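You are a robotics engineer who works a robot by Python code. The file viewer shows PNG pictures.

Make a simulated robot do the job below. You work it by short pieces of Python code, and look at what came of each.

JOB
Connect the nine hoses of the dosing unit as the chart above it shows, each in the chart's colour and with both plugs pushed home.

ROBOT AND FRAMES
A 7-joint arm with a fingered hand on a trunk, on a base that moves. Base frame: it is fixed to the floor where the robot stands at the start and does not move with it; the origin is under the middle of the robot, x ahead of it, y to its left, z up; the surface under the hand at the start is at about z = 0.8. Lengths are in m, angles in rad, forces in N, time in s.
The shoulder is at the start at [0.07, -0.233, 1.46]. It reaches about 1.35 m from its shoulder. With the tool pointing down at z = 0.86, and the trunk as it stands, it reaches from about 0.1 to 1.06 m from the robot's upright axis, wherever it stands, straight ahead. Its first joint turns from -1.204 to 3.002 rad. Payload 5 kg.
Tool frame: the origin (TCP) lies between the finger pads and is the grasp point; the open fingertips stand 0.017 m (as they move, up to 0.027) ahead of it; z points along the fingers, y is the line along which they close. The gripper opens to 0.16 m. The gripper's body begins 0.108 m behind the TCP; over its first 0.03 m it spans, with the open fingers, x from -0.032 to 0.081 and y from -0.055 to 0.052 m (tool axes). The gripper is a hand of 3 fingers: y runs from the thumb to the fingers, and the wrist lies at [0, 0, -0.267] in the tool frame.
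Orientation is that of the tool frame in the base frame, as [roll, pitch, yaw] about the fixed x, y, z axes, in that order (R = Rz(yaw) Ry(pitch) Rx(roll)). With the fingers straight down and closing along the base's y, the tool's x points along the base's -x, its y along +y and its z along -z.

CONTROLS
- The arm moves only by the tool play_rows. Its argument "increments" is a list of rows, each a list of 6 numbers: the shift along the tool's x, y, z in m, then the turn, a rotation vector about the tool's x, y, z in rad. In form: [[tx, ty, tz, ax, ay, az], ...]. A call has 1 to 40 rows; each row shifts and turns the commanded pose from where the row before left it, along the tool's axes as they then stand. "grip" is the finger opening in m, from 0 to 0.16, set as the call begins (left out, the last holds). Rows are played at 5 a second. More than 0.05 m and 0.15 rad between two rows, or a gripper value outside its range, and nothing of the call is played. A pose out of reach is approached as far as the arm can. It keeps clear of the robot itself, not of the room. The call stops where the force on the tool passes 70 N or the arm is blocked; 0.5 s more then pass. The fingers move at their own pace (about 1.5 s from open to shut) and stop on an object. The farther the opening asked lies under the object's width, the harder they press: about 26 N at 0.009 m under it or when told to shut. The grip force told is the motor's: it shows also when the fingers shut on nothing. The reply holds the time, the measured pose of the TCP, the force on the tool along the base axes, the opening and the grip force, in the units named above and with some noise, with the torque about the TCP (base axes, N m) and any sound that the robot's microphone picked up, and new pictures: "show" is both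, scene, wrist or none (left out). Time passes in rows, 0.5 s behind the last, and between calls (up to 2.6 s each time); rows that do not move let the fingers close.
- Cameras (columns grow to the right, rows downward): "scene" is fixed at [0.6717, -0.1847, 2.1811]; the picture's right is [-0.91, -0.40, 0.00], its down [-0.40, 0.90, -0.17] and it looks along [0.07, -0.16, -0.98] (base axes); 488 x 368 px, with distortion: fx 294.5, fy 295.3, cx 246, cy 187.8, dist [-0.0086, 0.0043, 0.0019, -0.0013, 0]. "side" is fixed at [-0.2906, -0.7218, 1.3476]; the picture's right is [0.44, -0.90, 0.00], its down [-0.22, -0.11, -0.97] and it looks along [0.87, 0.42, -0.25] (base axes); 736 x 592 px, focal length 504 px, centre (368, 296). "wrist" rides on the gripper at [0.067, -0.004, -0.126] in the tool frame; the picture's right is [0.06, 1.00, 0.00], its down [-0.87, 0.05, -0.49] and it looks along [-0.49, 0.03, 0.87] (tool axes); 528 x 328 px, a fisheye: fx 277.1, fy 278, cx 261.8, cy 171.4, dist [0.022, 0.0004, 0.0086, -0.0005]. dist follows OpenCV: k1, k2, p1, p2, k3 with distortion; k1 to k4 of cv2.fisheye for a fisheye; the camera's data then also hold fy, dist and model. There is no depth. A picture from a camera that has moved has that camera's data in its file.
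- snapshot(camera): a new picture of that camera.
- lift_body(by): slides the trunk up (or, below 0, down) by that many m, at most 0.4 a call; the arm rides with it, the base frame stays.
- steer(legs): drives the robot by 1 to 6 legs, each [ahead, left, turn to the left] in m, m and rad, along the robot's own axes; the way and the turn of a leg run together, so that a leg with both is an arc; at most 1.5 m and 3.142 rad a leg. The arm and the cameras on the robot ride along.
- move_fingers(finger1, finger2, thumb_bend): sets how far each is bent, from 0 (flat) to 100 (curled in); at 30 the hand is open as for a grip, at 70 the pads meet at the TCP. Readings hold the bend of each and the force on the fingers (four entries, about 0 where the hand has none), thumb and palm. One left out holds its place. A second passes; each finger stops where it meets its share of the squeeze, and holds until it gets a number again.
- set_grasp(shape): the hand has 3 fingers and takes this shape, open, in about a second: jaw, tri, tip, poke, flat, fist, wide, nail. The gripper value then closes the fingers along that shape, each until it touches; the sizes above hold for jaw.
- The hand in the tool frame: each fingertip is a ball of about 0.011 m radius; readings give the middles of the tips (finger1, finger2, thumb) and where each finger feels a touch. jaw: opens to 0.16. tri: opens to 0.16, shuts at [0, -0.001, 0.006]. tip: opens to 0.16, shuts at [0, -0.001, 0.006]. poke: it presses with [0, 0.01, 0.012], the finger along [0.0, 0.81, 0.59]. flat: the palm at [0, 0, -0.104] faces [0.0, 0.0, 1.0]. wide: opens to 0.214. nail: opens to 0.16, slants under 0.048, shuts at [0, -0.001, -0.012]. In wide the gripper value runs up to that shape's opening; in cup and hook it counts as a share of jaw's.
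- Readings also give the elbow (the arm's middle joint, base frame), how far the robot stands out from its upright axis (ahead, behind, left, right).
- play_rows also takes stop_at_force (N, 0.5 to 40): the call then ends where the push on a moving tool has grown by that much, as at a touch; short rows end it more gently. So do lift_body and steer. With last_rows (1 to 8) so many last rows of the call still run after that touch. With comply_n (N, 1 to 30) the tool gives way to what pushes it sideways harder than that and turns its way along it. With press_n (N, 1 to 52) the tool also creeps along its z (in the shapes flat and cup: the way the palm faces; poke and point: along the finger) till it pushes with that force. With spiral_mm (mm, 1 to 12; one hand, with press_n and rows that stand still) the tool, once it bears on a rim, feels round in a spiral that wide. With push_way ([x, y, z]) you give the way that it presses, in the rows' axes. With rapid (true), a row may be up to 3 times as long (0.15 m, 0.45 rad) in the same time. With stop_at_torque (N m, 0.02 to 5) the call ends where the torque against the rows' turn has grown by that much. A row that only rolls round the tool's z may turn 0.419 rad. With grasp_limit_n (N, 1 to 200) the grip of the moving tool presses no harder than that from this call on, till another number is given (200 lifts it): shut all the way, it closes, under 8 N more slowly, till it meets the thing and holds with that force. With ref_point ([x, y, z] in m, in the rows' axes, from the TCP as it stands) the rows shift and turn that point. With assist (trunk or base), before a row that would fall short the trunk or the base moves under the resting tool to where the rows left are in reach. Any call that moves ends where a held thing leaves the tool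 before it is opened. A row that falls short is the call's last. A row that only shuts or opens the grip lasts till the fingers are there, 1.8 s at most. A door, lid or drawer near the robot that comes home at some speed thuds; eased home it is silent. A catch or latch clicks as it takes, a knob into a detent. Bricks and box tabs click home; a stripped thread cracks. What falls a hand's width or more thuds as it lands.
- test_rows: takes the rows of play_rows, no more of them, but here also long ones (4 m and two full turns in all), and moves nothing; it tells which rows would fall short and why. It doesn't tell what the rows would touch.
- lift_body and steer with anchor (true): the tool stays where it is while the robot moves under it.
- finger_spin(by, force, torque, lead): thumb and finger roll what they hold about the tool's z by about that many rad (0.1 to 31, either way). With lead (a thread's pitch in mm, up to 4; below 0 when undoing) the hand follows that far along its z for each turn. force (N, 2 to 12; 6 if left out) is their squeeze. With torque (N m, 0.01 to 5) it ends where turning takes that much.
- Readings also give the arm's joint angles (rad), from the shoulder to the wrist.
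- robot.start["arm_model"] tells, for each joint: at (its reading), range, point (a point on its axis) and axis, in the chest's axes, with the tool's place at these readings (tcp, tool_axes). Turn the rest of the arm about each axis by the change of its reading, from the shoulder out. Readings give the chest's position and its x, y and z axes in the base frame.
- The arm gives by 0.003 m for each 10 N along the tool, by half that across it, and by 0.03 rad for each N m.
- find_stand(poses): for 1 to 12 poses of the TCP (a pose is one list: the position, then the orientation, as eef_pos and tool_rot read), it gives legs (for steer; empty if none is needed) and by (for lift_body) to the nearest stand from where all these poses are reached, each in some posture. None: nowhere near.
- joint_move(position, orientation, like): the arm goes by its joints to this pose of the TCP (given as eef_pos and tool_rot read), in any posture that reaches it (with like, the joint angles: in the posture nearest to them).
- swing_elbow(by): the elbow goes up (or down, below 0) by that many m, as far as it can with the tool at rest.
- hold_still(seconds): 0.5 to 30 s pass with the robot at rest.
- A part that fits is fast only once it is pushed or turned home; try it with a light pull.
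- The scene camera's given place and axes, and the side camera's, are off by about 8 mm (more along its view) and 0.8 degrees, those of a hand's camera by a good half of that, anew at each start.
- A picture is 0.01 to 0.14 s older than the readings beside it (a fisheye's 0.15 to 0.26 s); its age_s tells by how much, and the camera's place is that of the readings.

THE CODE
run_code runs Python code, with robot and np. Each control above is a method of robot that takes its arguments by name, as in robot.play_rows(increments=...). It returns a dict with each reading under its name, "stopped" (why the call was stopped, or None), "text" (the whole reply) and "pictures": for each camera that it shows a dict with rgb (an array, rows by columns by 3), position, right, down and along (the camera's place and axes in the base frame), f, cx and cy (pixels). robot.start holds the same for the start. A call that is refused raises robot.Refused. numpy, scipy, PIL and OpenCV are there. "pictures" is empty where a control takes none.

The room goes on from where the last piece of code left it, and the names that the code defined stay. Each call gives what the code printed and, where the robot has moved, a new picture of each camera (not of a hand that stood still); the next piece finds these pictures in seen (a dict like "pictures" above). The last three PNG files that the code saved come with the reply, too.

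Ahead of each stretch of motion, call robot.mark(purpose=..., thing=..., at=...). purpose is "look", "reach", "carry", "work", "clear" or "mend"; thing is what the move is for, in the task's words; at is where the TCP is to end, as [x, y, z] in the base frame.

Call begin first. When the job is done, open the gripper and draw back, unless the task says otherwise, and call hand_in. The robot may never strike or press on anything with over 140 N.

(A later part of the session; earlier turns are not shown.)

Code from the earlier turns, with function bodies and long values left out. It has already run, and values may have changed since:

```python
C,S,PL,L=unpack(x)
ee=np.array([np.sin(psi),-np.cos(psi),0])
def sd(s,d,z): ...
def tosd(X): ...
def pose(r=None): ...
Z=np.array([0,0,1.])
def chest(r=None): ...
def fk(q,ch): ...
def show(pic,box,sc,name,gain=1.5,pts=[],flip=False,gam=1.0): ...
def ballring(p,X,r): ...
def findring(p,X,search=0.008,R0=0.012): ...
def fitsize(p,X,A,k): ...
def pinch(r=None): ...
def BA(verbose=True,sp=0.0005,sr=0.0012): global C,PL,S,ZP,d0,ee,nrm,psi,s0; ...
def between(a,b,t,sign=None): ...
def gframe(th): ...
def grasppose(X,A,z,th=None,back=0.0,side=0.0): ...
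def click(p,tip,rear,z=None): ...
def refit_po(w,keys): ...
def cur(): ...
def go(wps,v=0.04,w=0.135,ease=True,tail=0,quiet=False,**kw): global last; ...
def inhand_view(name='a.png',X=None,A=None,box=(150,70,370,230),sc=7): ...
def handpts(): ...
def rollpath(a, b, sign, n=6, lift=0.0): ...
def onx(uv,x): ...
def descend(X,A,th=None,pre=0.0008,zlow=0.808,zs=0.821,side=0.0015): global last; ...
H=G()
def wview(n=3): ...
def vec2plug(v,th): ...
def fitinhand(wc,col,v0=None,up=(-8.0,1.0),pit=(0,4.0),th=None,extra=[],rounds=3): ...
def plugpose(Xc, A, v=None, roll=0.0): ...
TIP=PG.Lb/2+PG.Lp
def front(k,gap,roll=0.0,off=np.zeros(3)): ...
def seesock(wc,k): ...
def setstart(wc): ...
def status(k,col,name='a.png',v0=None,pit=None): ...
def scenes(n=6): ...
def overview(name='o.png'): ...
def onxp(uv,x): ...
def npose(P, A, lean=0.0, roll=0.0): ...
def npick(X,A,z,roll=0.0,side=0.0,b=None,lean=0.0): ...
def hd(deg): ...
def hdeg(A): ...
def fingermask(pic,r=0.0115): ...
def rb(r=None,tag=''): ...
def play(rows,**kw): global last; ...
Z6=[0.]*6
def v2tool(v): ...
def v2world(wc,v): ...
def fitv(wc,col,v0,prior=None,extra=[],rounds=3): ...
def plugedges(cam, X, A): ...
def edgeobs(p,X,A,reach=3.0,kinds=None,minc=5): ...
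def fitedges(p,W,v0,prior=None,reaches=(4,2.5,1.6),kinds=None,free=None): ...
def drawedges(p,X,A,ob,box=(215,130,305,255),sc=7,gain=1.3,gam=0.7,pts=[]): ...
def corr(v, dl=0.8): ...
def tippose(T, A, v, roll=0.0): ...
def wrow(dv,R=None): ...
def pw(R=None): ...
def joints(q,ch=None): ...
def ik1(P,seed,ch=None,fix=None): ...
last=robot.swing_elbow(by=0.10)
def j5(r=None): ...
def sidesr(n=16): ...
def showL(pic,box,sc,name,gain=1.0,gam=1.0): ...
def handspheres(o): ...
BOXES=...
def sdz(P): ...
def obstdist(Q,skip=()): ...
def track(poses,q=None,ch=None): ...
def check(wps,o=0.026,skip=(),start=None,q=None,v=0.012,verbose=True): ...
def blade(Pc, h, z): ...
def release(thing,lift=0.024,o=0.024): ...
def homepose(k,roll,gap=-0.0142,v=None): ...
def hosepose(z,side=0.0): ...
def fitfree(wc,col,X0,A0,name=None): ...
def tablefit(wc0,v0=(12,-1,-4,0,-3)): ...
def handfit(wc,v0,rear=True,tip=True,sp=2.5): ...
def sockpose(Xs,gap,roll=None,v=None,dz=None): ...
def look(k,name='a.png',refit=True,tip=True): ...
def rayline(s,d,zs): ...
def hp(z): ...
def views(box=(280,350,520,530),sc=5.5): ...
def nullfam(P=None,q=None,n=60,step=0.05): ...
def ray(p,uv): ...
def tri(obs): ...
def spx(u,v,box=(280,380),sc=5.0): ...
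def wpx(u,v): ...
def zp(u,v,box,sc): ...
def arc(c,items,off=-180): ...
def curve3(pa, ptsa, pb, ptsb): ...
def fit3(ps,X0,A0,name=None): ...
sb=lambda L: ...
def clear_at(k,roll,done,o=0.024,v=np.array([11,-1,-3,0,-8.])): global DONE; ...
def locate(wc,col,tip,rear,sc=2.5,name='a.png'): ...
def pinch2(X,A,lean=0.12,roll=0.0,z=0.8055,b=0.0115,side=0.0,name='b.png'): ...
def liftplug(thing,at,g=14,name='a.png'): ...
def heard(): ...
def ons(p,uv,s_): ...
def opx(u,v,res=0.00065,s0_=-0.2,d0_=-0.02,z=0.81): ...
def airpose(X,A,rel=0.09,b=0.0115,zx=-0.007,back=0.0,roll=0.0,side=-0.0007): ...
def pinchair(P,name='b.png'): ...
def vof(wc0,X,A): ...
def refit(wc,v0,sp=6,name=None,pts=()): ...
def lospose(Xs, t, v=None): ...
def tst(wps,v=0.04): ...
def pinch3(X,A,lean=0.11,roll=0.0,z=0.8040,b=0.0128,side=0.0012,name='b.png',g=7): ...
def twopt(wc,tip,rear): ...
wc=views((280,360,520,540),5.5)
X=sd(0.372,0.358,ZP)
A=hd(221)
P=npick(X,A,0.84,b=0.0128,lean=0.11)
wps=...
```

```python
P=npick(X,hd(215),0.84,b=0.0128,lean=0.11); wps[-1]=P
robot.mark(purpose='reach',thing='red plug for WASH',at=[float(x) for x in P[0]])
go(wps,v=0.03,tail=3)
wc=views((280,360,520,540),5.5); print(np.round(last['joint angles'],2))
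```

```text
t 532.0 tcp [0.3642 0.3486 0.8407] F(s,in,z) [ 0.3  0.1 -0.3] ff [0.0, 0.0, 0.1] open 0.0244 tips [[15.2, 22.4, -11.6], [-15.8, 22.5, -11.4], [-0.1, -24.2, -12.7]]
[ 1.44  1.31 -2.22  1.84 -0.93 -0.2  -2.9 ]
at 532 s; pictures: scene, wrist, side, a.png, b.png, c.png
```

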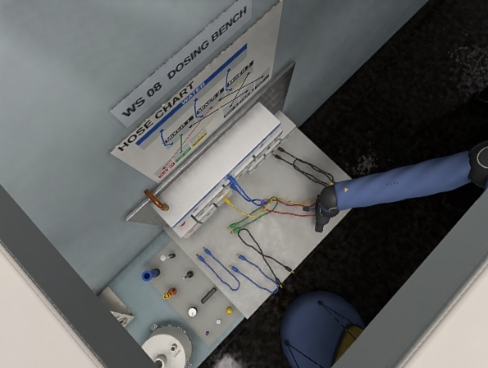

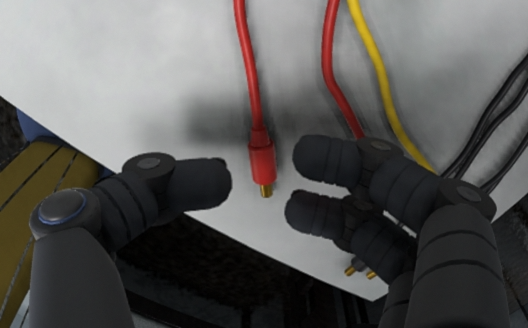

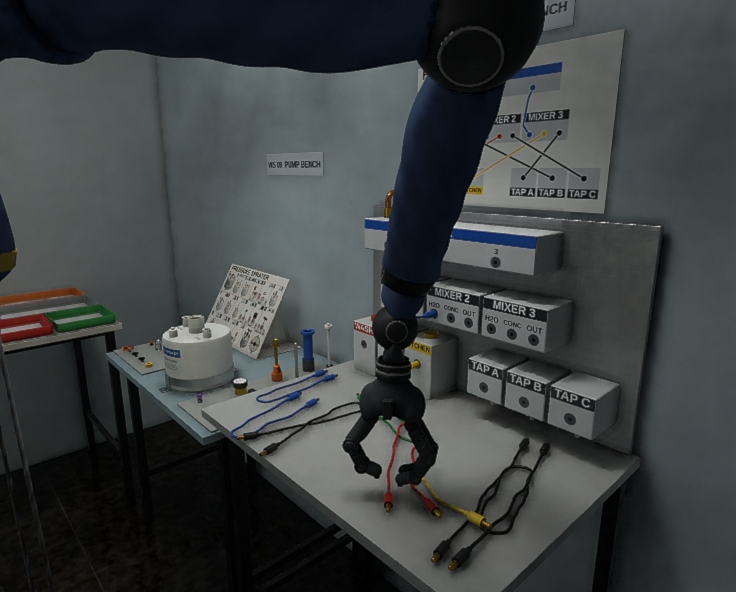

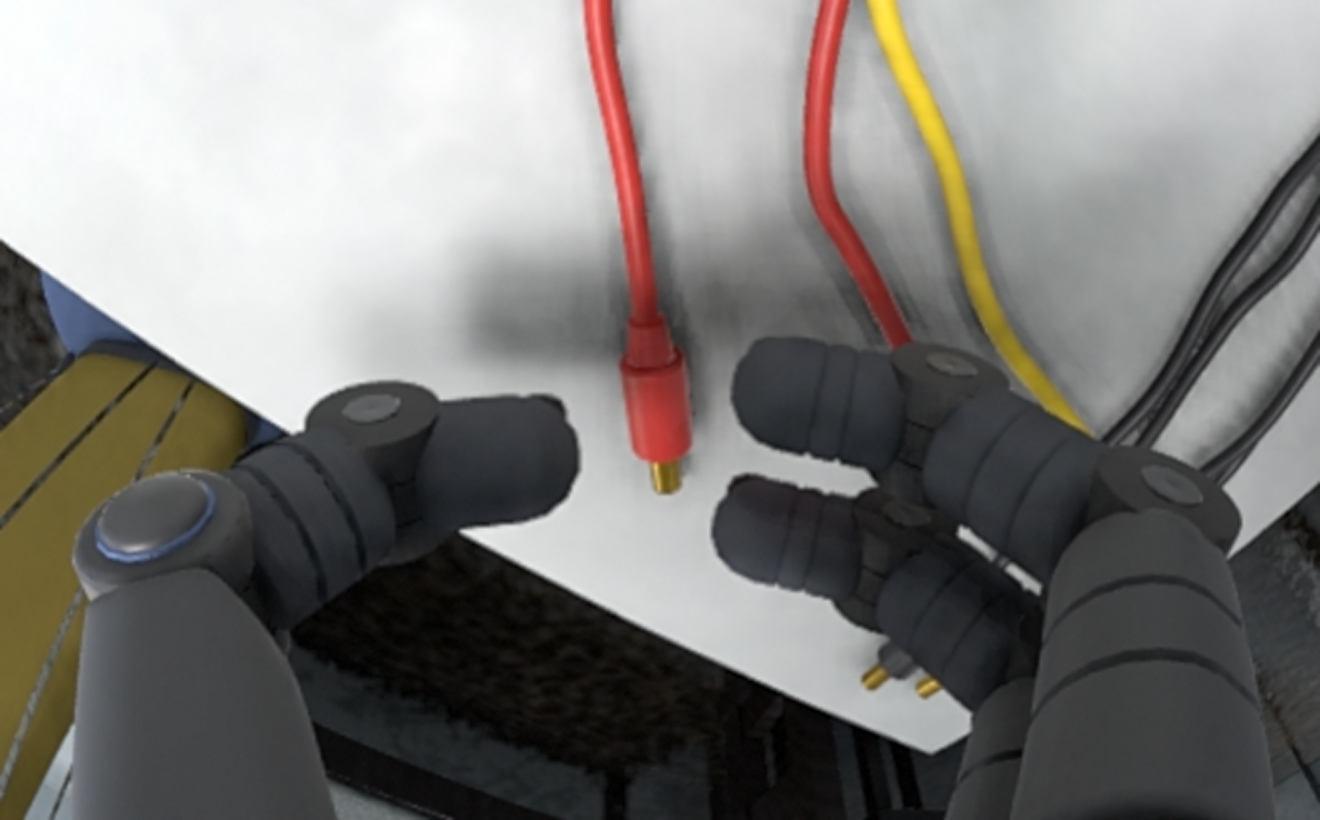

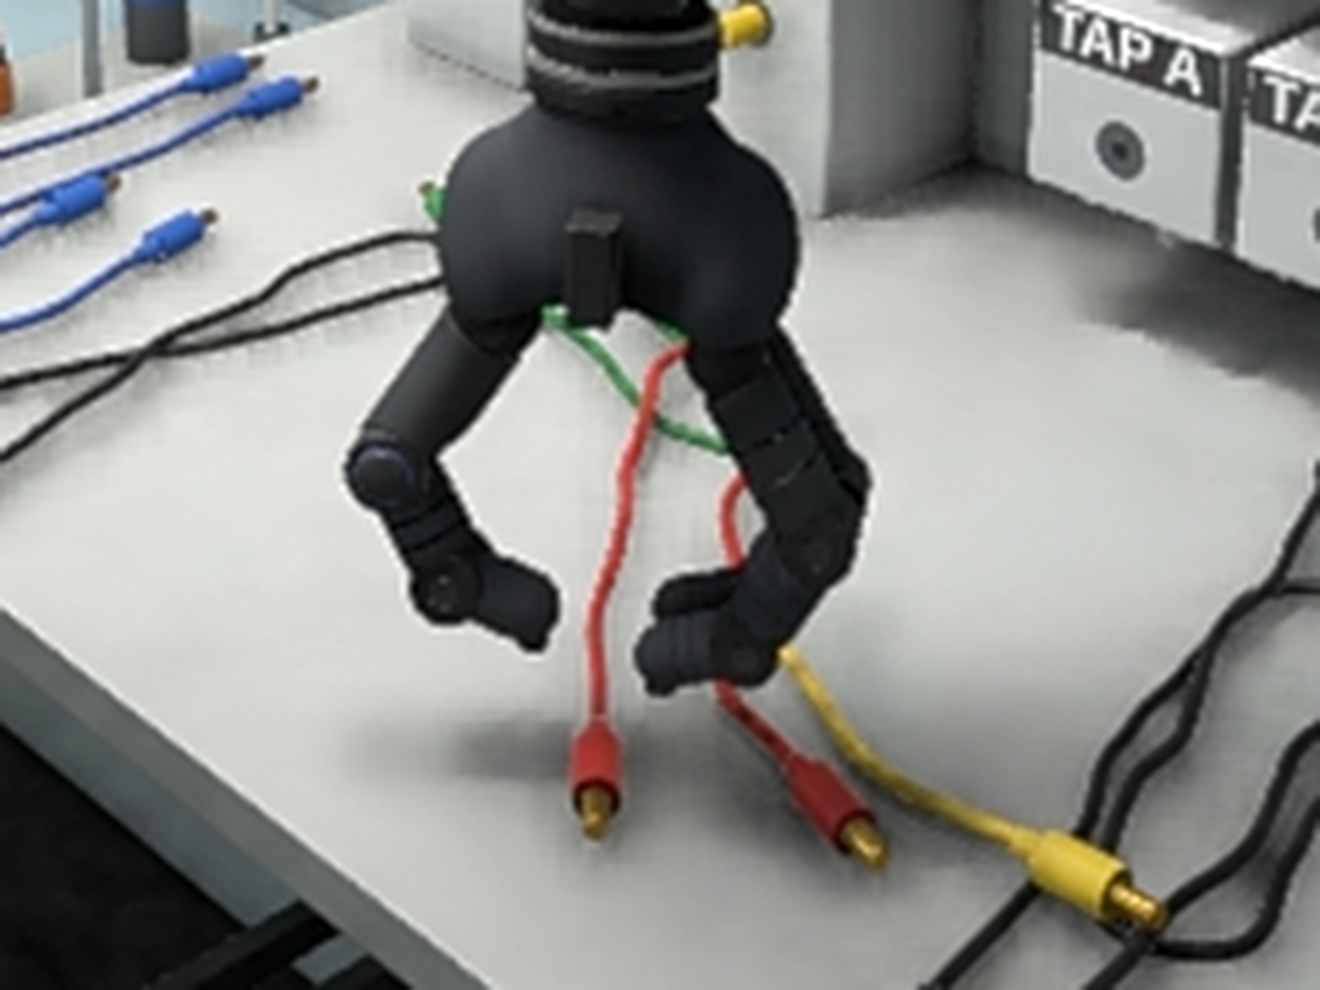

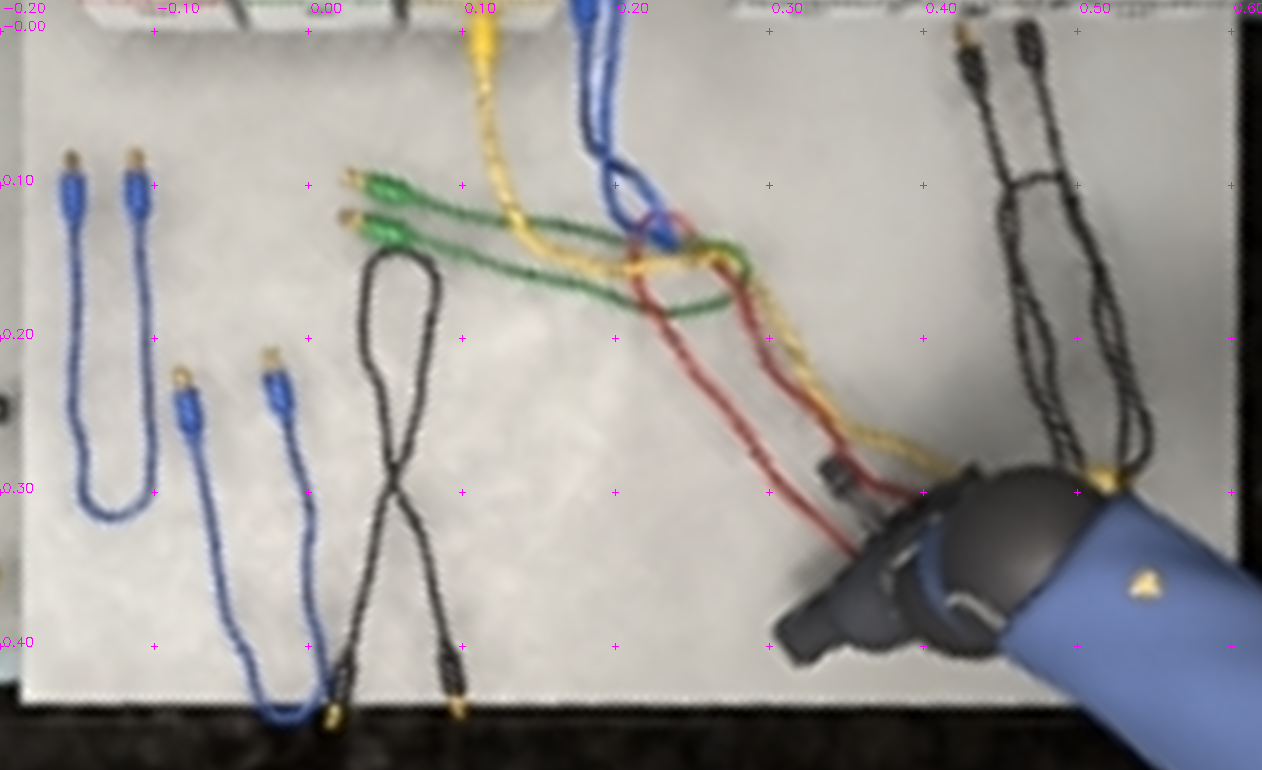

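```python
X,A=locate(wc,'R',(667,485),(646,325))
setstart(wc); h=min(hdeg(A)%360,219.5); print(h)
wc0=pinch3(X,hd(h),roll=0.04,z=0.8042,b=0.0125)
```

```text
fit [0.3739 0.3601 0.8085] -135.4 pitch 1.9 vs area fit [0.7 0.2 0. ] 0.4 res 0.16 66 in tool [-11.2   2.4  33.2]
219.5
 t 534.1 tcp [0.3677 0.3462 0.8039] F(s,in,z) [0.5 0.4 0.6] ff [0.0, 0.0, 0.0] open 0.0244 tips [[15.2, 22.4, -11.6], [-15.8, 22.5, -11.4], [-0.1, -24.2, -12.7]]
 t 536.0 tcp [0.3677 0.3462 0.8044] F(s,in,z) [ 0.  -0.2  0.6] ff [0.2, 4.6, 6.8] open 0.0047 tips [[14.8, 10.3, -12.0], [-14.7, 14.1, -10.5], [0.2, -16.8, -13.2]]
  > touch: [-, [-0.0183, 0.0065, -0.0043], [-0.0043, -0.0073, -0.0044]]
 t 536.7 tcp [0.3677 0.3462 0.8044] F(s,in,z) [-0.   0.   1.4] ff [0.2, 4.7, 7.0] open 0.0044 tips [[14.8, 10.3, -12.0], [-14.7, 14.1, -10.5], [0.2, -16.8, -13.2]]
  > touch: [-, [-0.0167, 0.0071, -0.0038], [-0.004, -0.0075, -0.0052]]
on bench v [13.2  0.2 -3.  -0.6 -5.1] world pitch 1.3 res 0.15 42
at 538 s; pictures: scene, wrist, side, a.png, b.png
```

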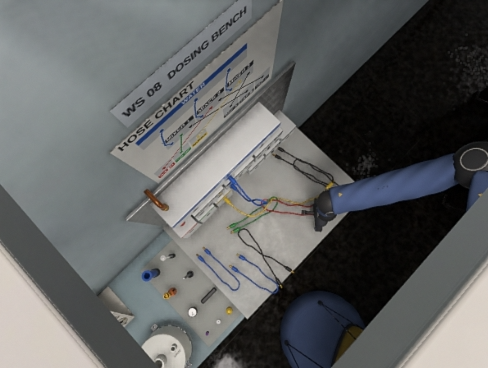

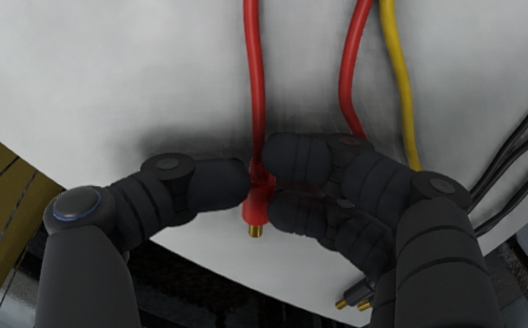

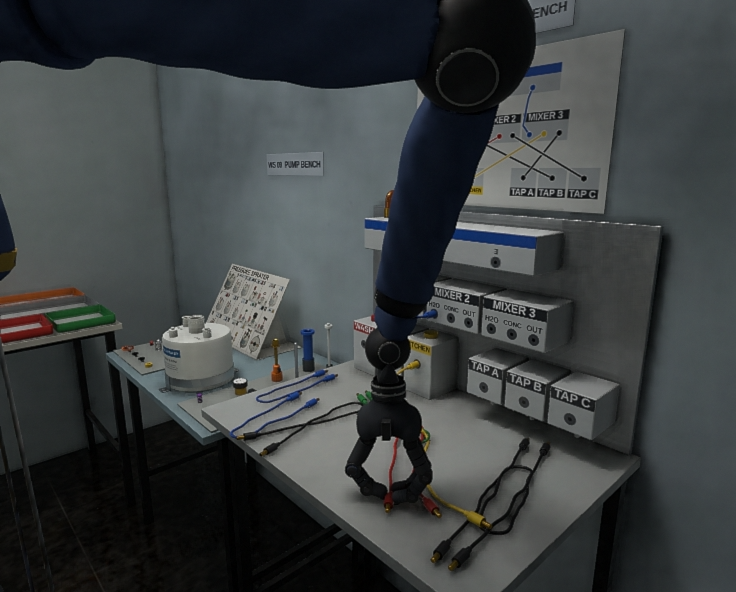

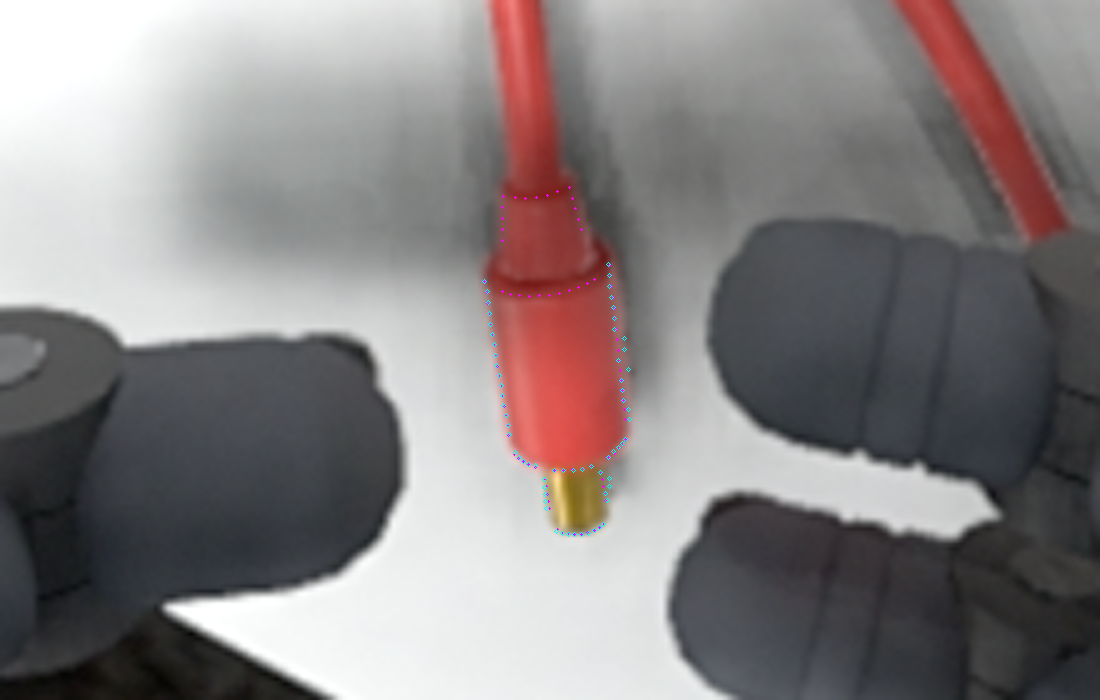

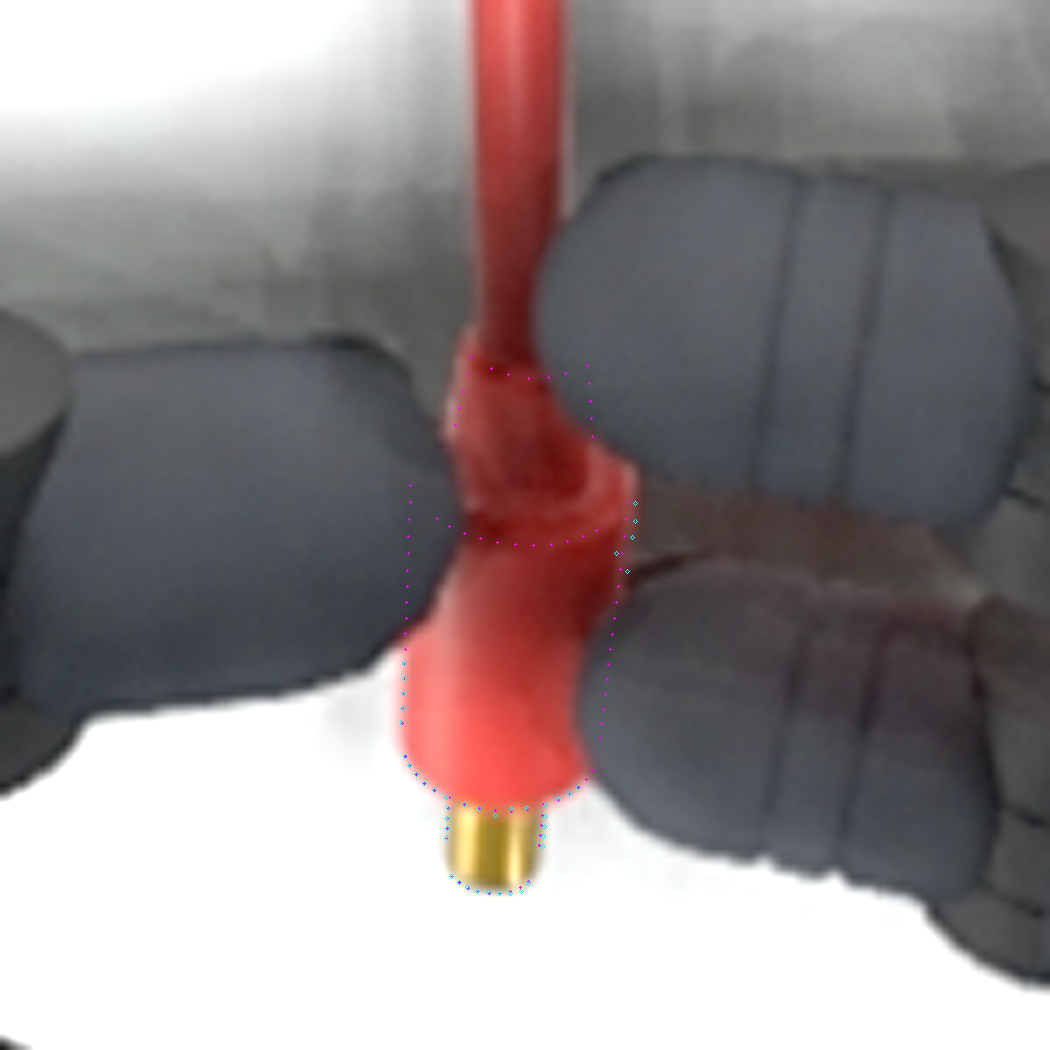

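```python
play([Z6]*3,grip=0.0,grasp_limit_n=11)
```

```text
t 541.5 tcp [0.3682 0.3467 0.8047] F(s,in,z) [0.1 0.1 1.5] ff [1.4, 8.1, 11.7] open 0.0036 tips [[15.3, 9.3, -11.6], [-14.7, 14.1, -10.5], [0.2, -16.8, -13.2]]
  > touch: [[0.0091, 0.0015, -0.0021], [-0.0157, 0.0064, -0.0035], [-0.0051, -0.008, -0.0043]]
at 542 s; pictures: scene, wrist, side
```

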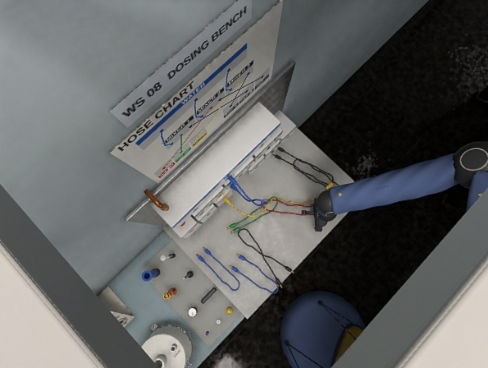

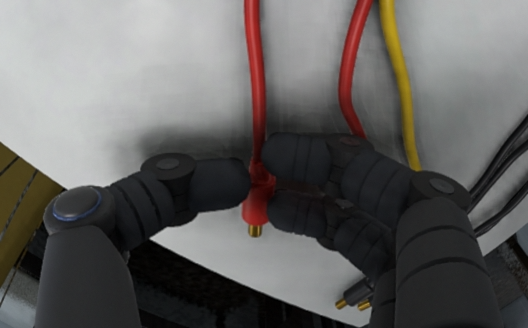

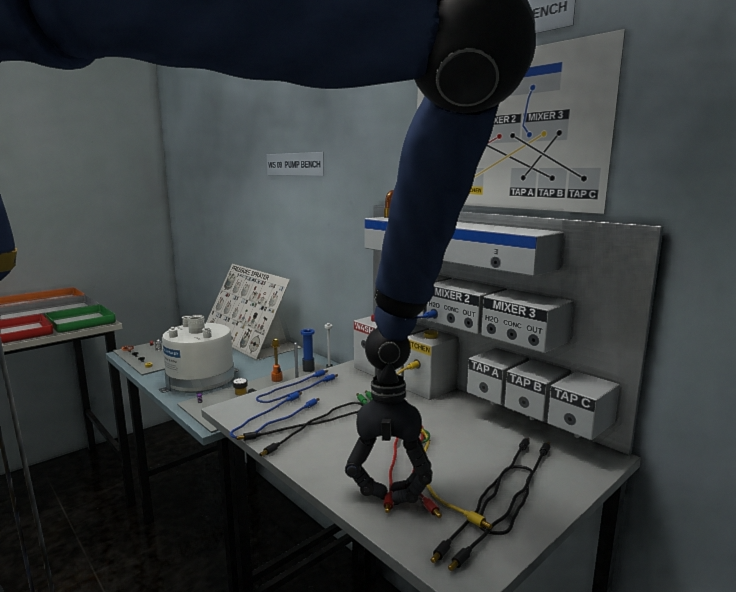

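```python
H.roll=0.0; p=tosd(pose()[0]); c0=(0.215,0.155)
P=sockpose(S['WASH']-Z*0.004,0.03)
wps=[npose(sd(p[0]-0.002,p[1],0.835),hd(217),lean=0.11)]+arc(c0,[(200,0.24,0.87,0.13,198),(170,0.24,0.89,0.15,168),(138,0.245,0.90,0.15,132),(108,0.275,0.90,0.15,90)])+[npose(sd(-0.09,0.15,0.895),hd(42),lean=0.15),P]
print(tst(wps,0.035)); check(wps,0.006)
robot.mark(purpose='carry',thing='red hose plug to WASH',at=[float(x) for x in P[0]])
go(wps,v=0.035,w=0.14,tail=3)
wc=wview(); v=refit(wc,H.v,name='a.png',pts=[S['WASH']]); sv=sidesr(3); showL(sv,(260,320,520,540),5,'b.png',1.5,0.85); show(wc,(0,0,528,328),2.5,'c.png',1.2,gam=0.8)
```

```text
every row is in reach
60 steps; {'water': (17, 'j5', 59), 'table': (16, 'thumb', 0)} q end [ 1.25  0.59 -1.65  1.24 -1.18 -0.26  0.99] min margin j7 0.05 j5 [-0.076  0.086  1.234]
 t 548.6 tcp [-0.0922  0.0744  0.8725] F(s,in,z) [ 0.3 -0.1 -0.5] ff [0.5, 7.4, 11.2] open 0.003 tips [[15.3, 9.3, -11.6], [-14.7, 14.1, -10.5], [0.1, -16.4, -12.4]]
  > touch: [[0.0088, 0.002, -0.0022], [-0.0182, 0.0076, -0.0019], [-0.0062, -0.008, -0.003]]
refit [13.2  0.2 -2.5 -0.6 -7.3] score 45.6 {0: (10, 0.1), 1: (8, 0.06), 2: (4, -0.55), 3: (4, 0.44), 4: (10, 0.07), 5: (9, -0.01)}
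at 549 s; pictures: scene, wrist, side, a.png, b.png, c.png
```

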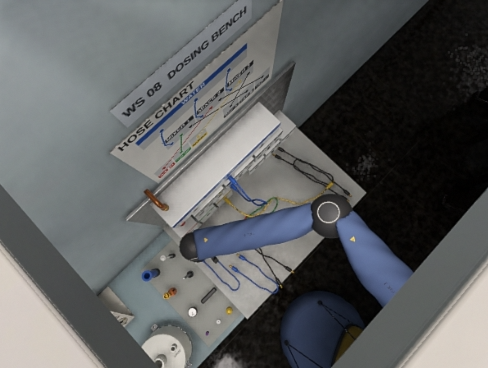

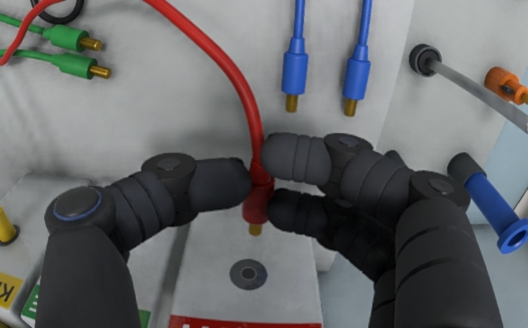

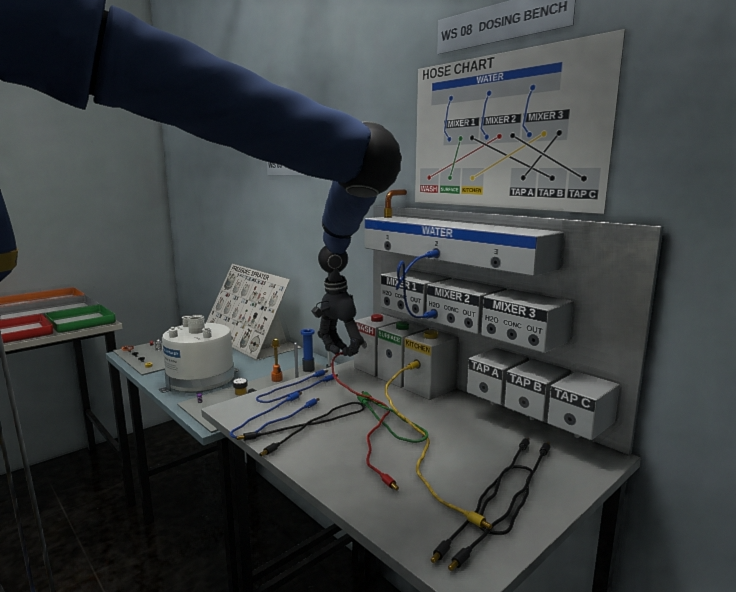

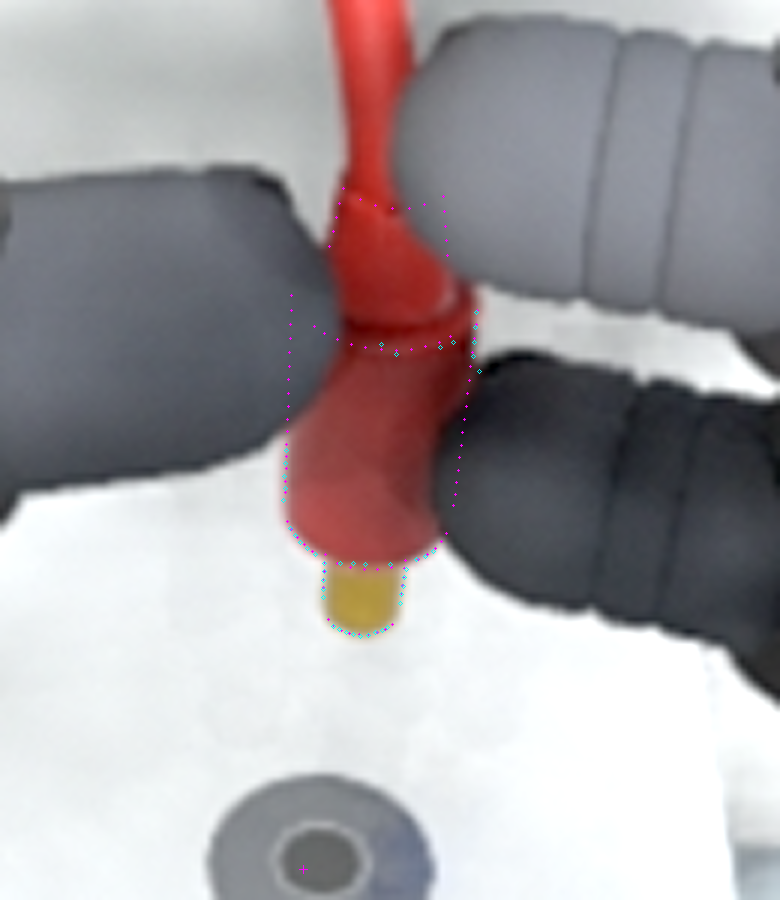

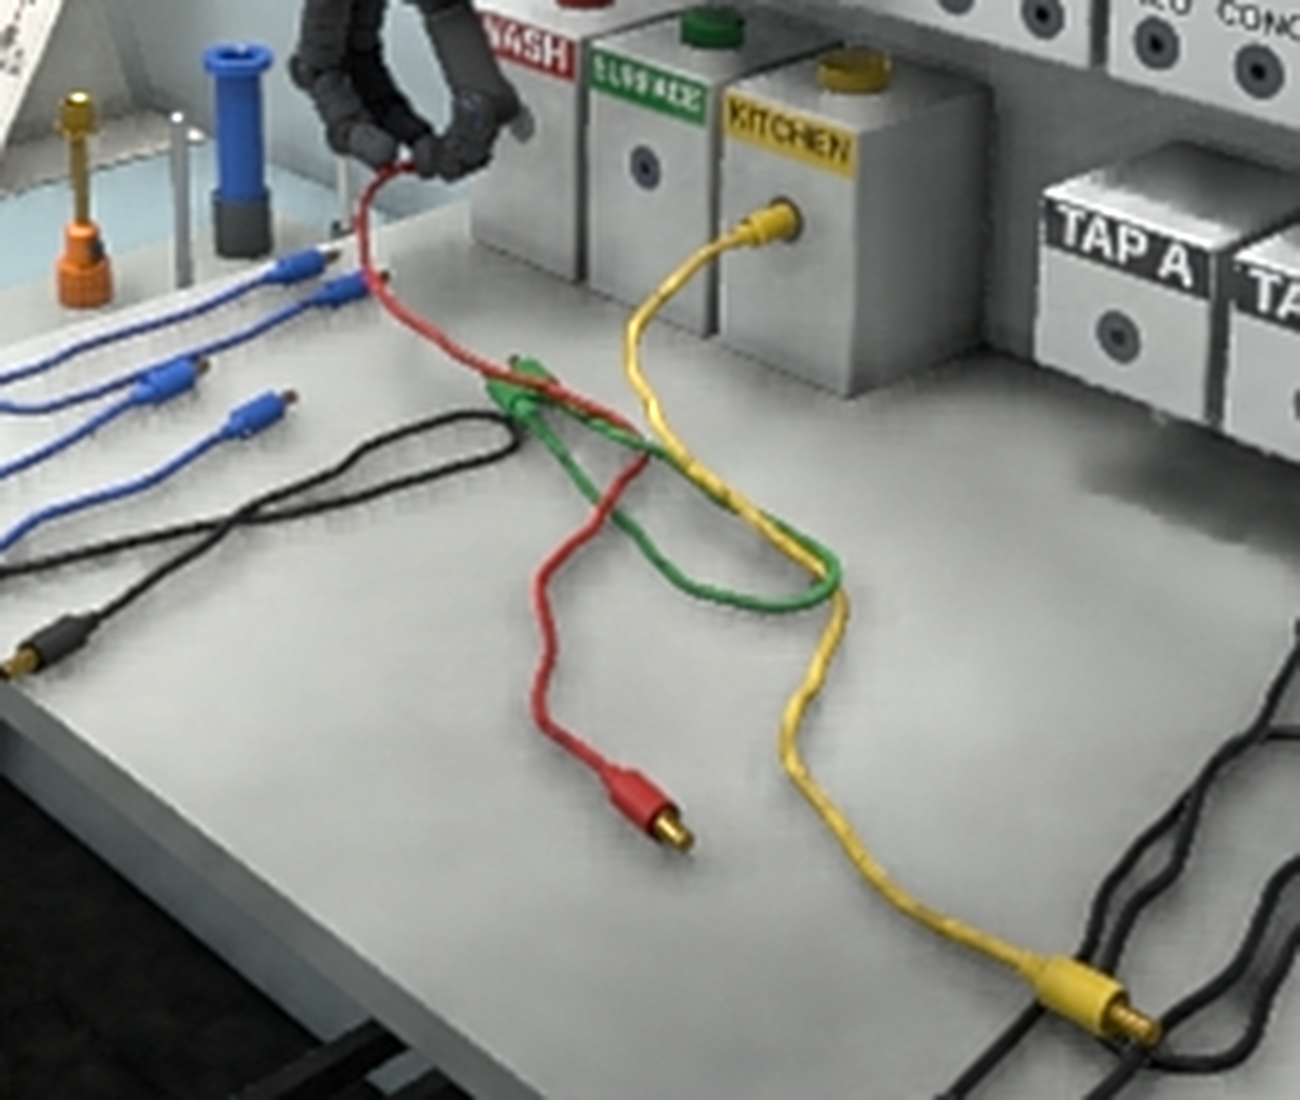

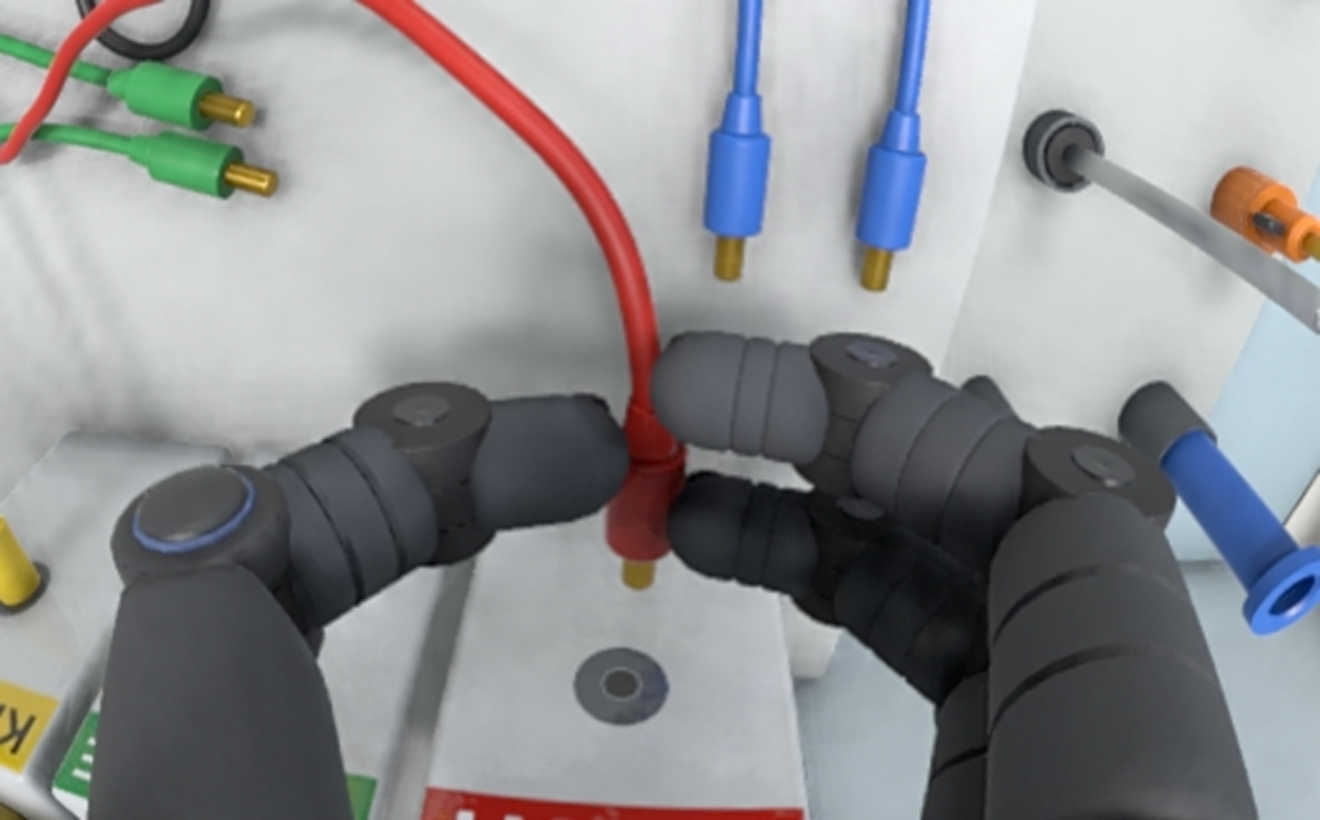

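```python
H.v=v.copy(); f=findring(wc,S['WASH'],search=0.005); Xs=f[0]; print(((tosd(Xs)-tosd(S['WASH']))*1000).round(1),f[1:])
setstart(wc); P,u=lospose(Xs,0.004)
go([P],v=0.012,tail=3)
wc=wview(); v=refit(wc,H.v,name='a.png',pts=[Xs]); Xp,Ap=v2world(wc,v); print('tip-ring',((tosd(Xp+Ap*TIP)-tosd(Xs))*1000).round(1),'dir',np.degrees([Ap@ee,Ap[2]]).round(1),j5())
```

```text
[-1.8  0.  -0.7] (np.float64(12.170876469517557), 72, np.float64(0.03884695470386745))
 t 550.1 tcp [-0.0913  0.0437  0.8824] F(s,in,z) [ 0.4  0.  -0.4] ff [0.6, 7.6, 11.2] open 0.003 tips [[15.3, 9.3, -11.6], [-14.7, 14.1, -10.5], [0.1, -16.4, -12.4]]
  > touch: [[0.0097, 0.0024, -0.0025], [-0.0181, 0.0066, -0.0018], [-0.0049, -0.0078, -0.0033]]
  > the forearm leant on something, up to 17 N
refit [13.2  0.2 -2.8 -1.4 -2. ] score 31.3 {0: (10, 0.03), 1: (8, -0.37), 2: (5, -0.13), 3: (3, 0.92), 4: (8, -0.05), 5: (9, 0.07)}
tip-ring [0.3 3.7 5.7] dir [0.6 4.9] [-0.0786  0.0686  1.2399]
at 550 s; pictures: scene, wrist, side, a.png
```

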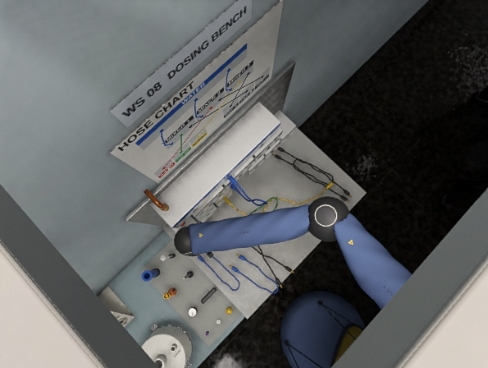

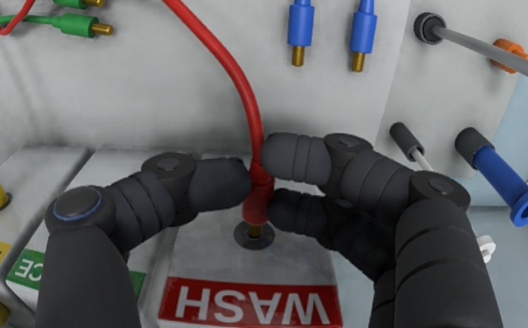

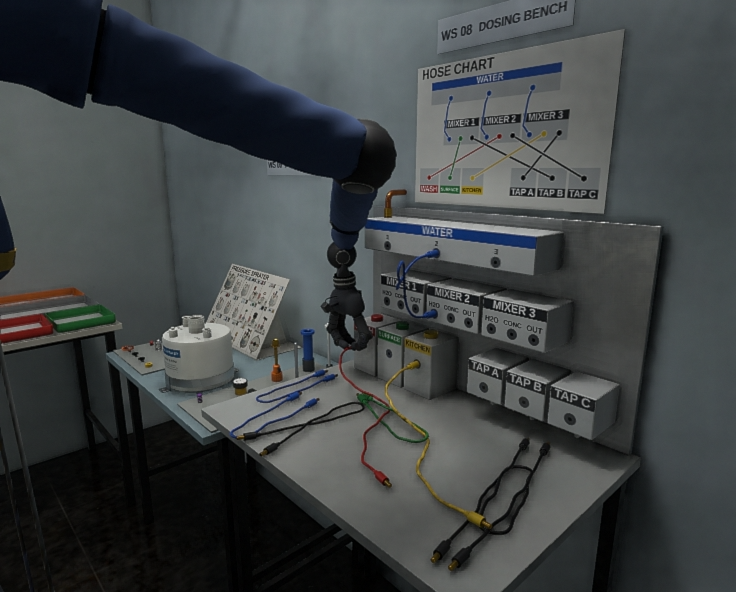

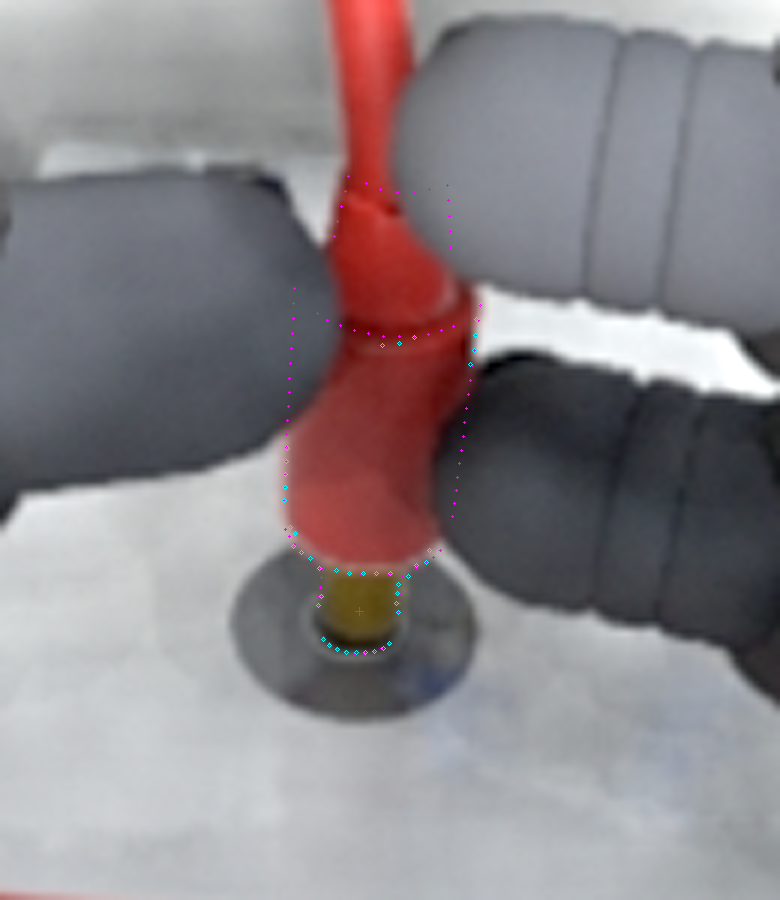

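```python
print(BOXES); H.roll=-0.15; setstart(wc)
P,u=lospose(Xs,0.004); check([P],0.006)
robot.mark(purpose='mend',thing='forearm off the WATER box',at=[float(x) for x in P[0]])
go([P],v=0.012,w=0.06,tail=3)
wc=wview(); show(wc,(195,130,325,280),6,'a.png',1.6,gam=0.7,pts=[Xs]); Xp,Ap=v2world(wc,H.v); print('tip-ring',((tosd(Xp+Ap*TIP)-tosd(Xs))*1000).round(1),'dir',np.degrees([Ap@ee,Ap[2]]).round(1),j5())
```

```text
{'tanks': ((-0.135, 0.155), (0.8, 0.965)), 'taps': ((0.265, 0.555), (0.843, 0.945)), 'mixers': ((-0.028, 0.448), (1.005, 1.09)), 'water': ((-0.09, 0.41), (1.155, 1.24))}
2 steps; {'tanks': (17, 'frontf', 1), 'water': (-2, 'j5', 0)} q end [ 1.28  0.48 -1.69  1.1  -1.28 -0.3   0.98] min margin j5 0.18 j5 [-0.128  0.064  1.238]
 t 551.0 tcp [-0.0899  0.0422  0.8815] F(s,in,z) [-0.7 -1.7 -0.9] ff [0.0, 7.8, 10.9] open 0.0024 tips [[15.3, 9.3, -11.6], [-14.7, 14.1, -10.5], [0.1, -16.4, -12.4]]
  > touch: [-, [-0.0131, 0.006, -0.0029], [-0.005, -0.0081, -0.0028]]
  > the forearm leant on something, up to 48 N
  > hardest press of base, trunk or arm so far: 39 N
  > stops so far: 1
  > stopped in row 3: the arm was blocked; the commanded pose is now the measured one
tip-ring [3.  4.8 1.3] dir [ 0.2 -0.6] [-0.0875  0.0648  1.2393]
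at 551 s; hardest press of base, trunk or arm so far: 39 N; pictures: scene, wrist, side, a.png
```

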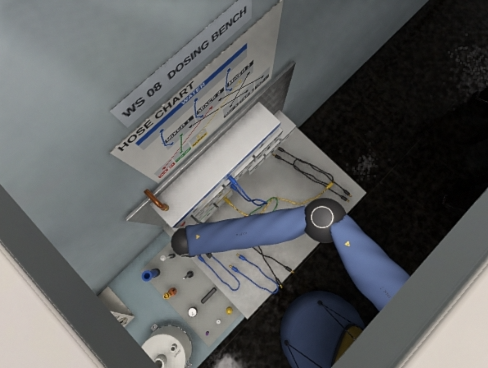

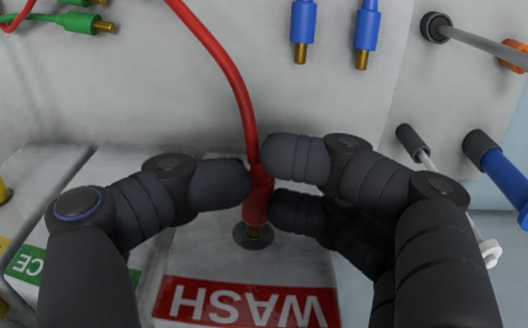

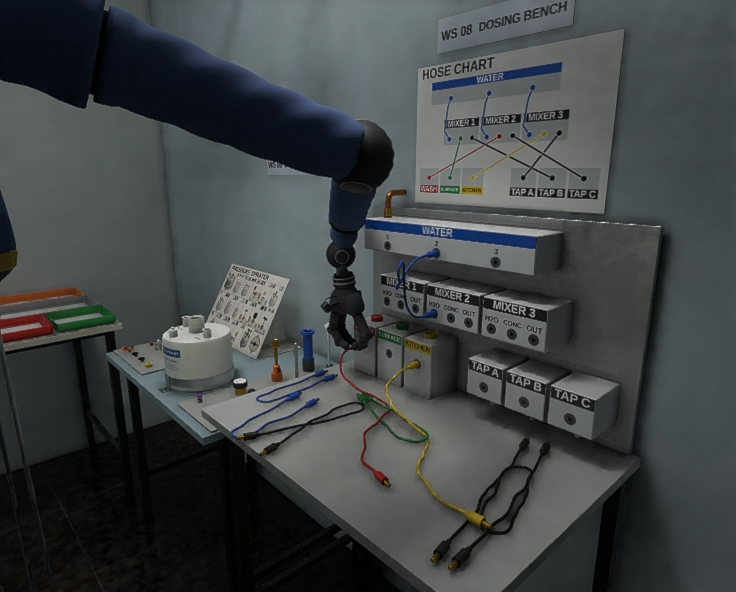

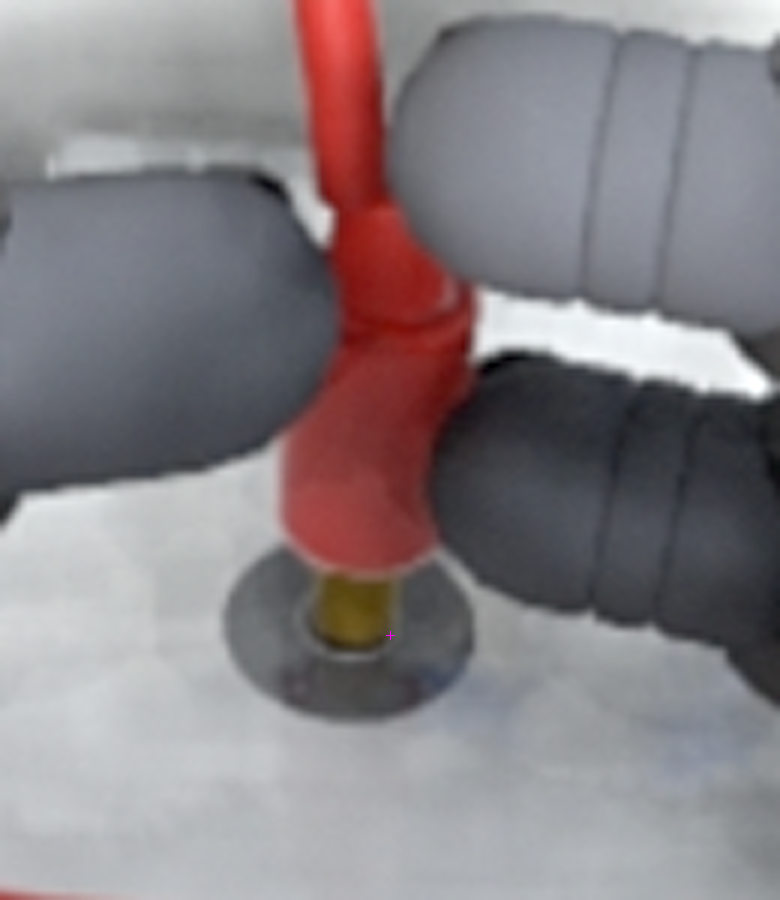

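```python
print(np.round(last['joint angles'],3),last['elbow'],tosd(np.array(last['elbow'])))
q=np.array(last['joint angles']); p,R,pts,ax=fk(q,chest()); print([tosd(x).round(3) for x in pts])
```

```text
[ 1.262  0.559 -1.646  1.175 -1.204 -0.267  0.956] [0.4941, -0.3101, 1.3852] [0.2364 0.308  1.3852]
[array([0.077, 0.876, 1.538]), array([0.159, 0.844, 1.538]), array([0.193, 0.685, 1.494]), array([0.235, 0.308, 1.384]), array([-0.088,  0.068,  1.244]), array([-0.099,  0.078,  1.151]), array([-0.097,  0.071,  1.096])]
at 551 s; hardest press of base, trunk or arm so far: 39 N; pictures: none, as the robot has not moved
```

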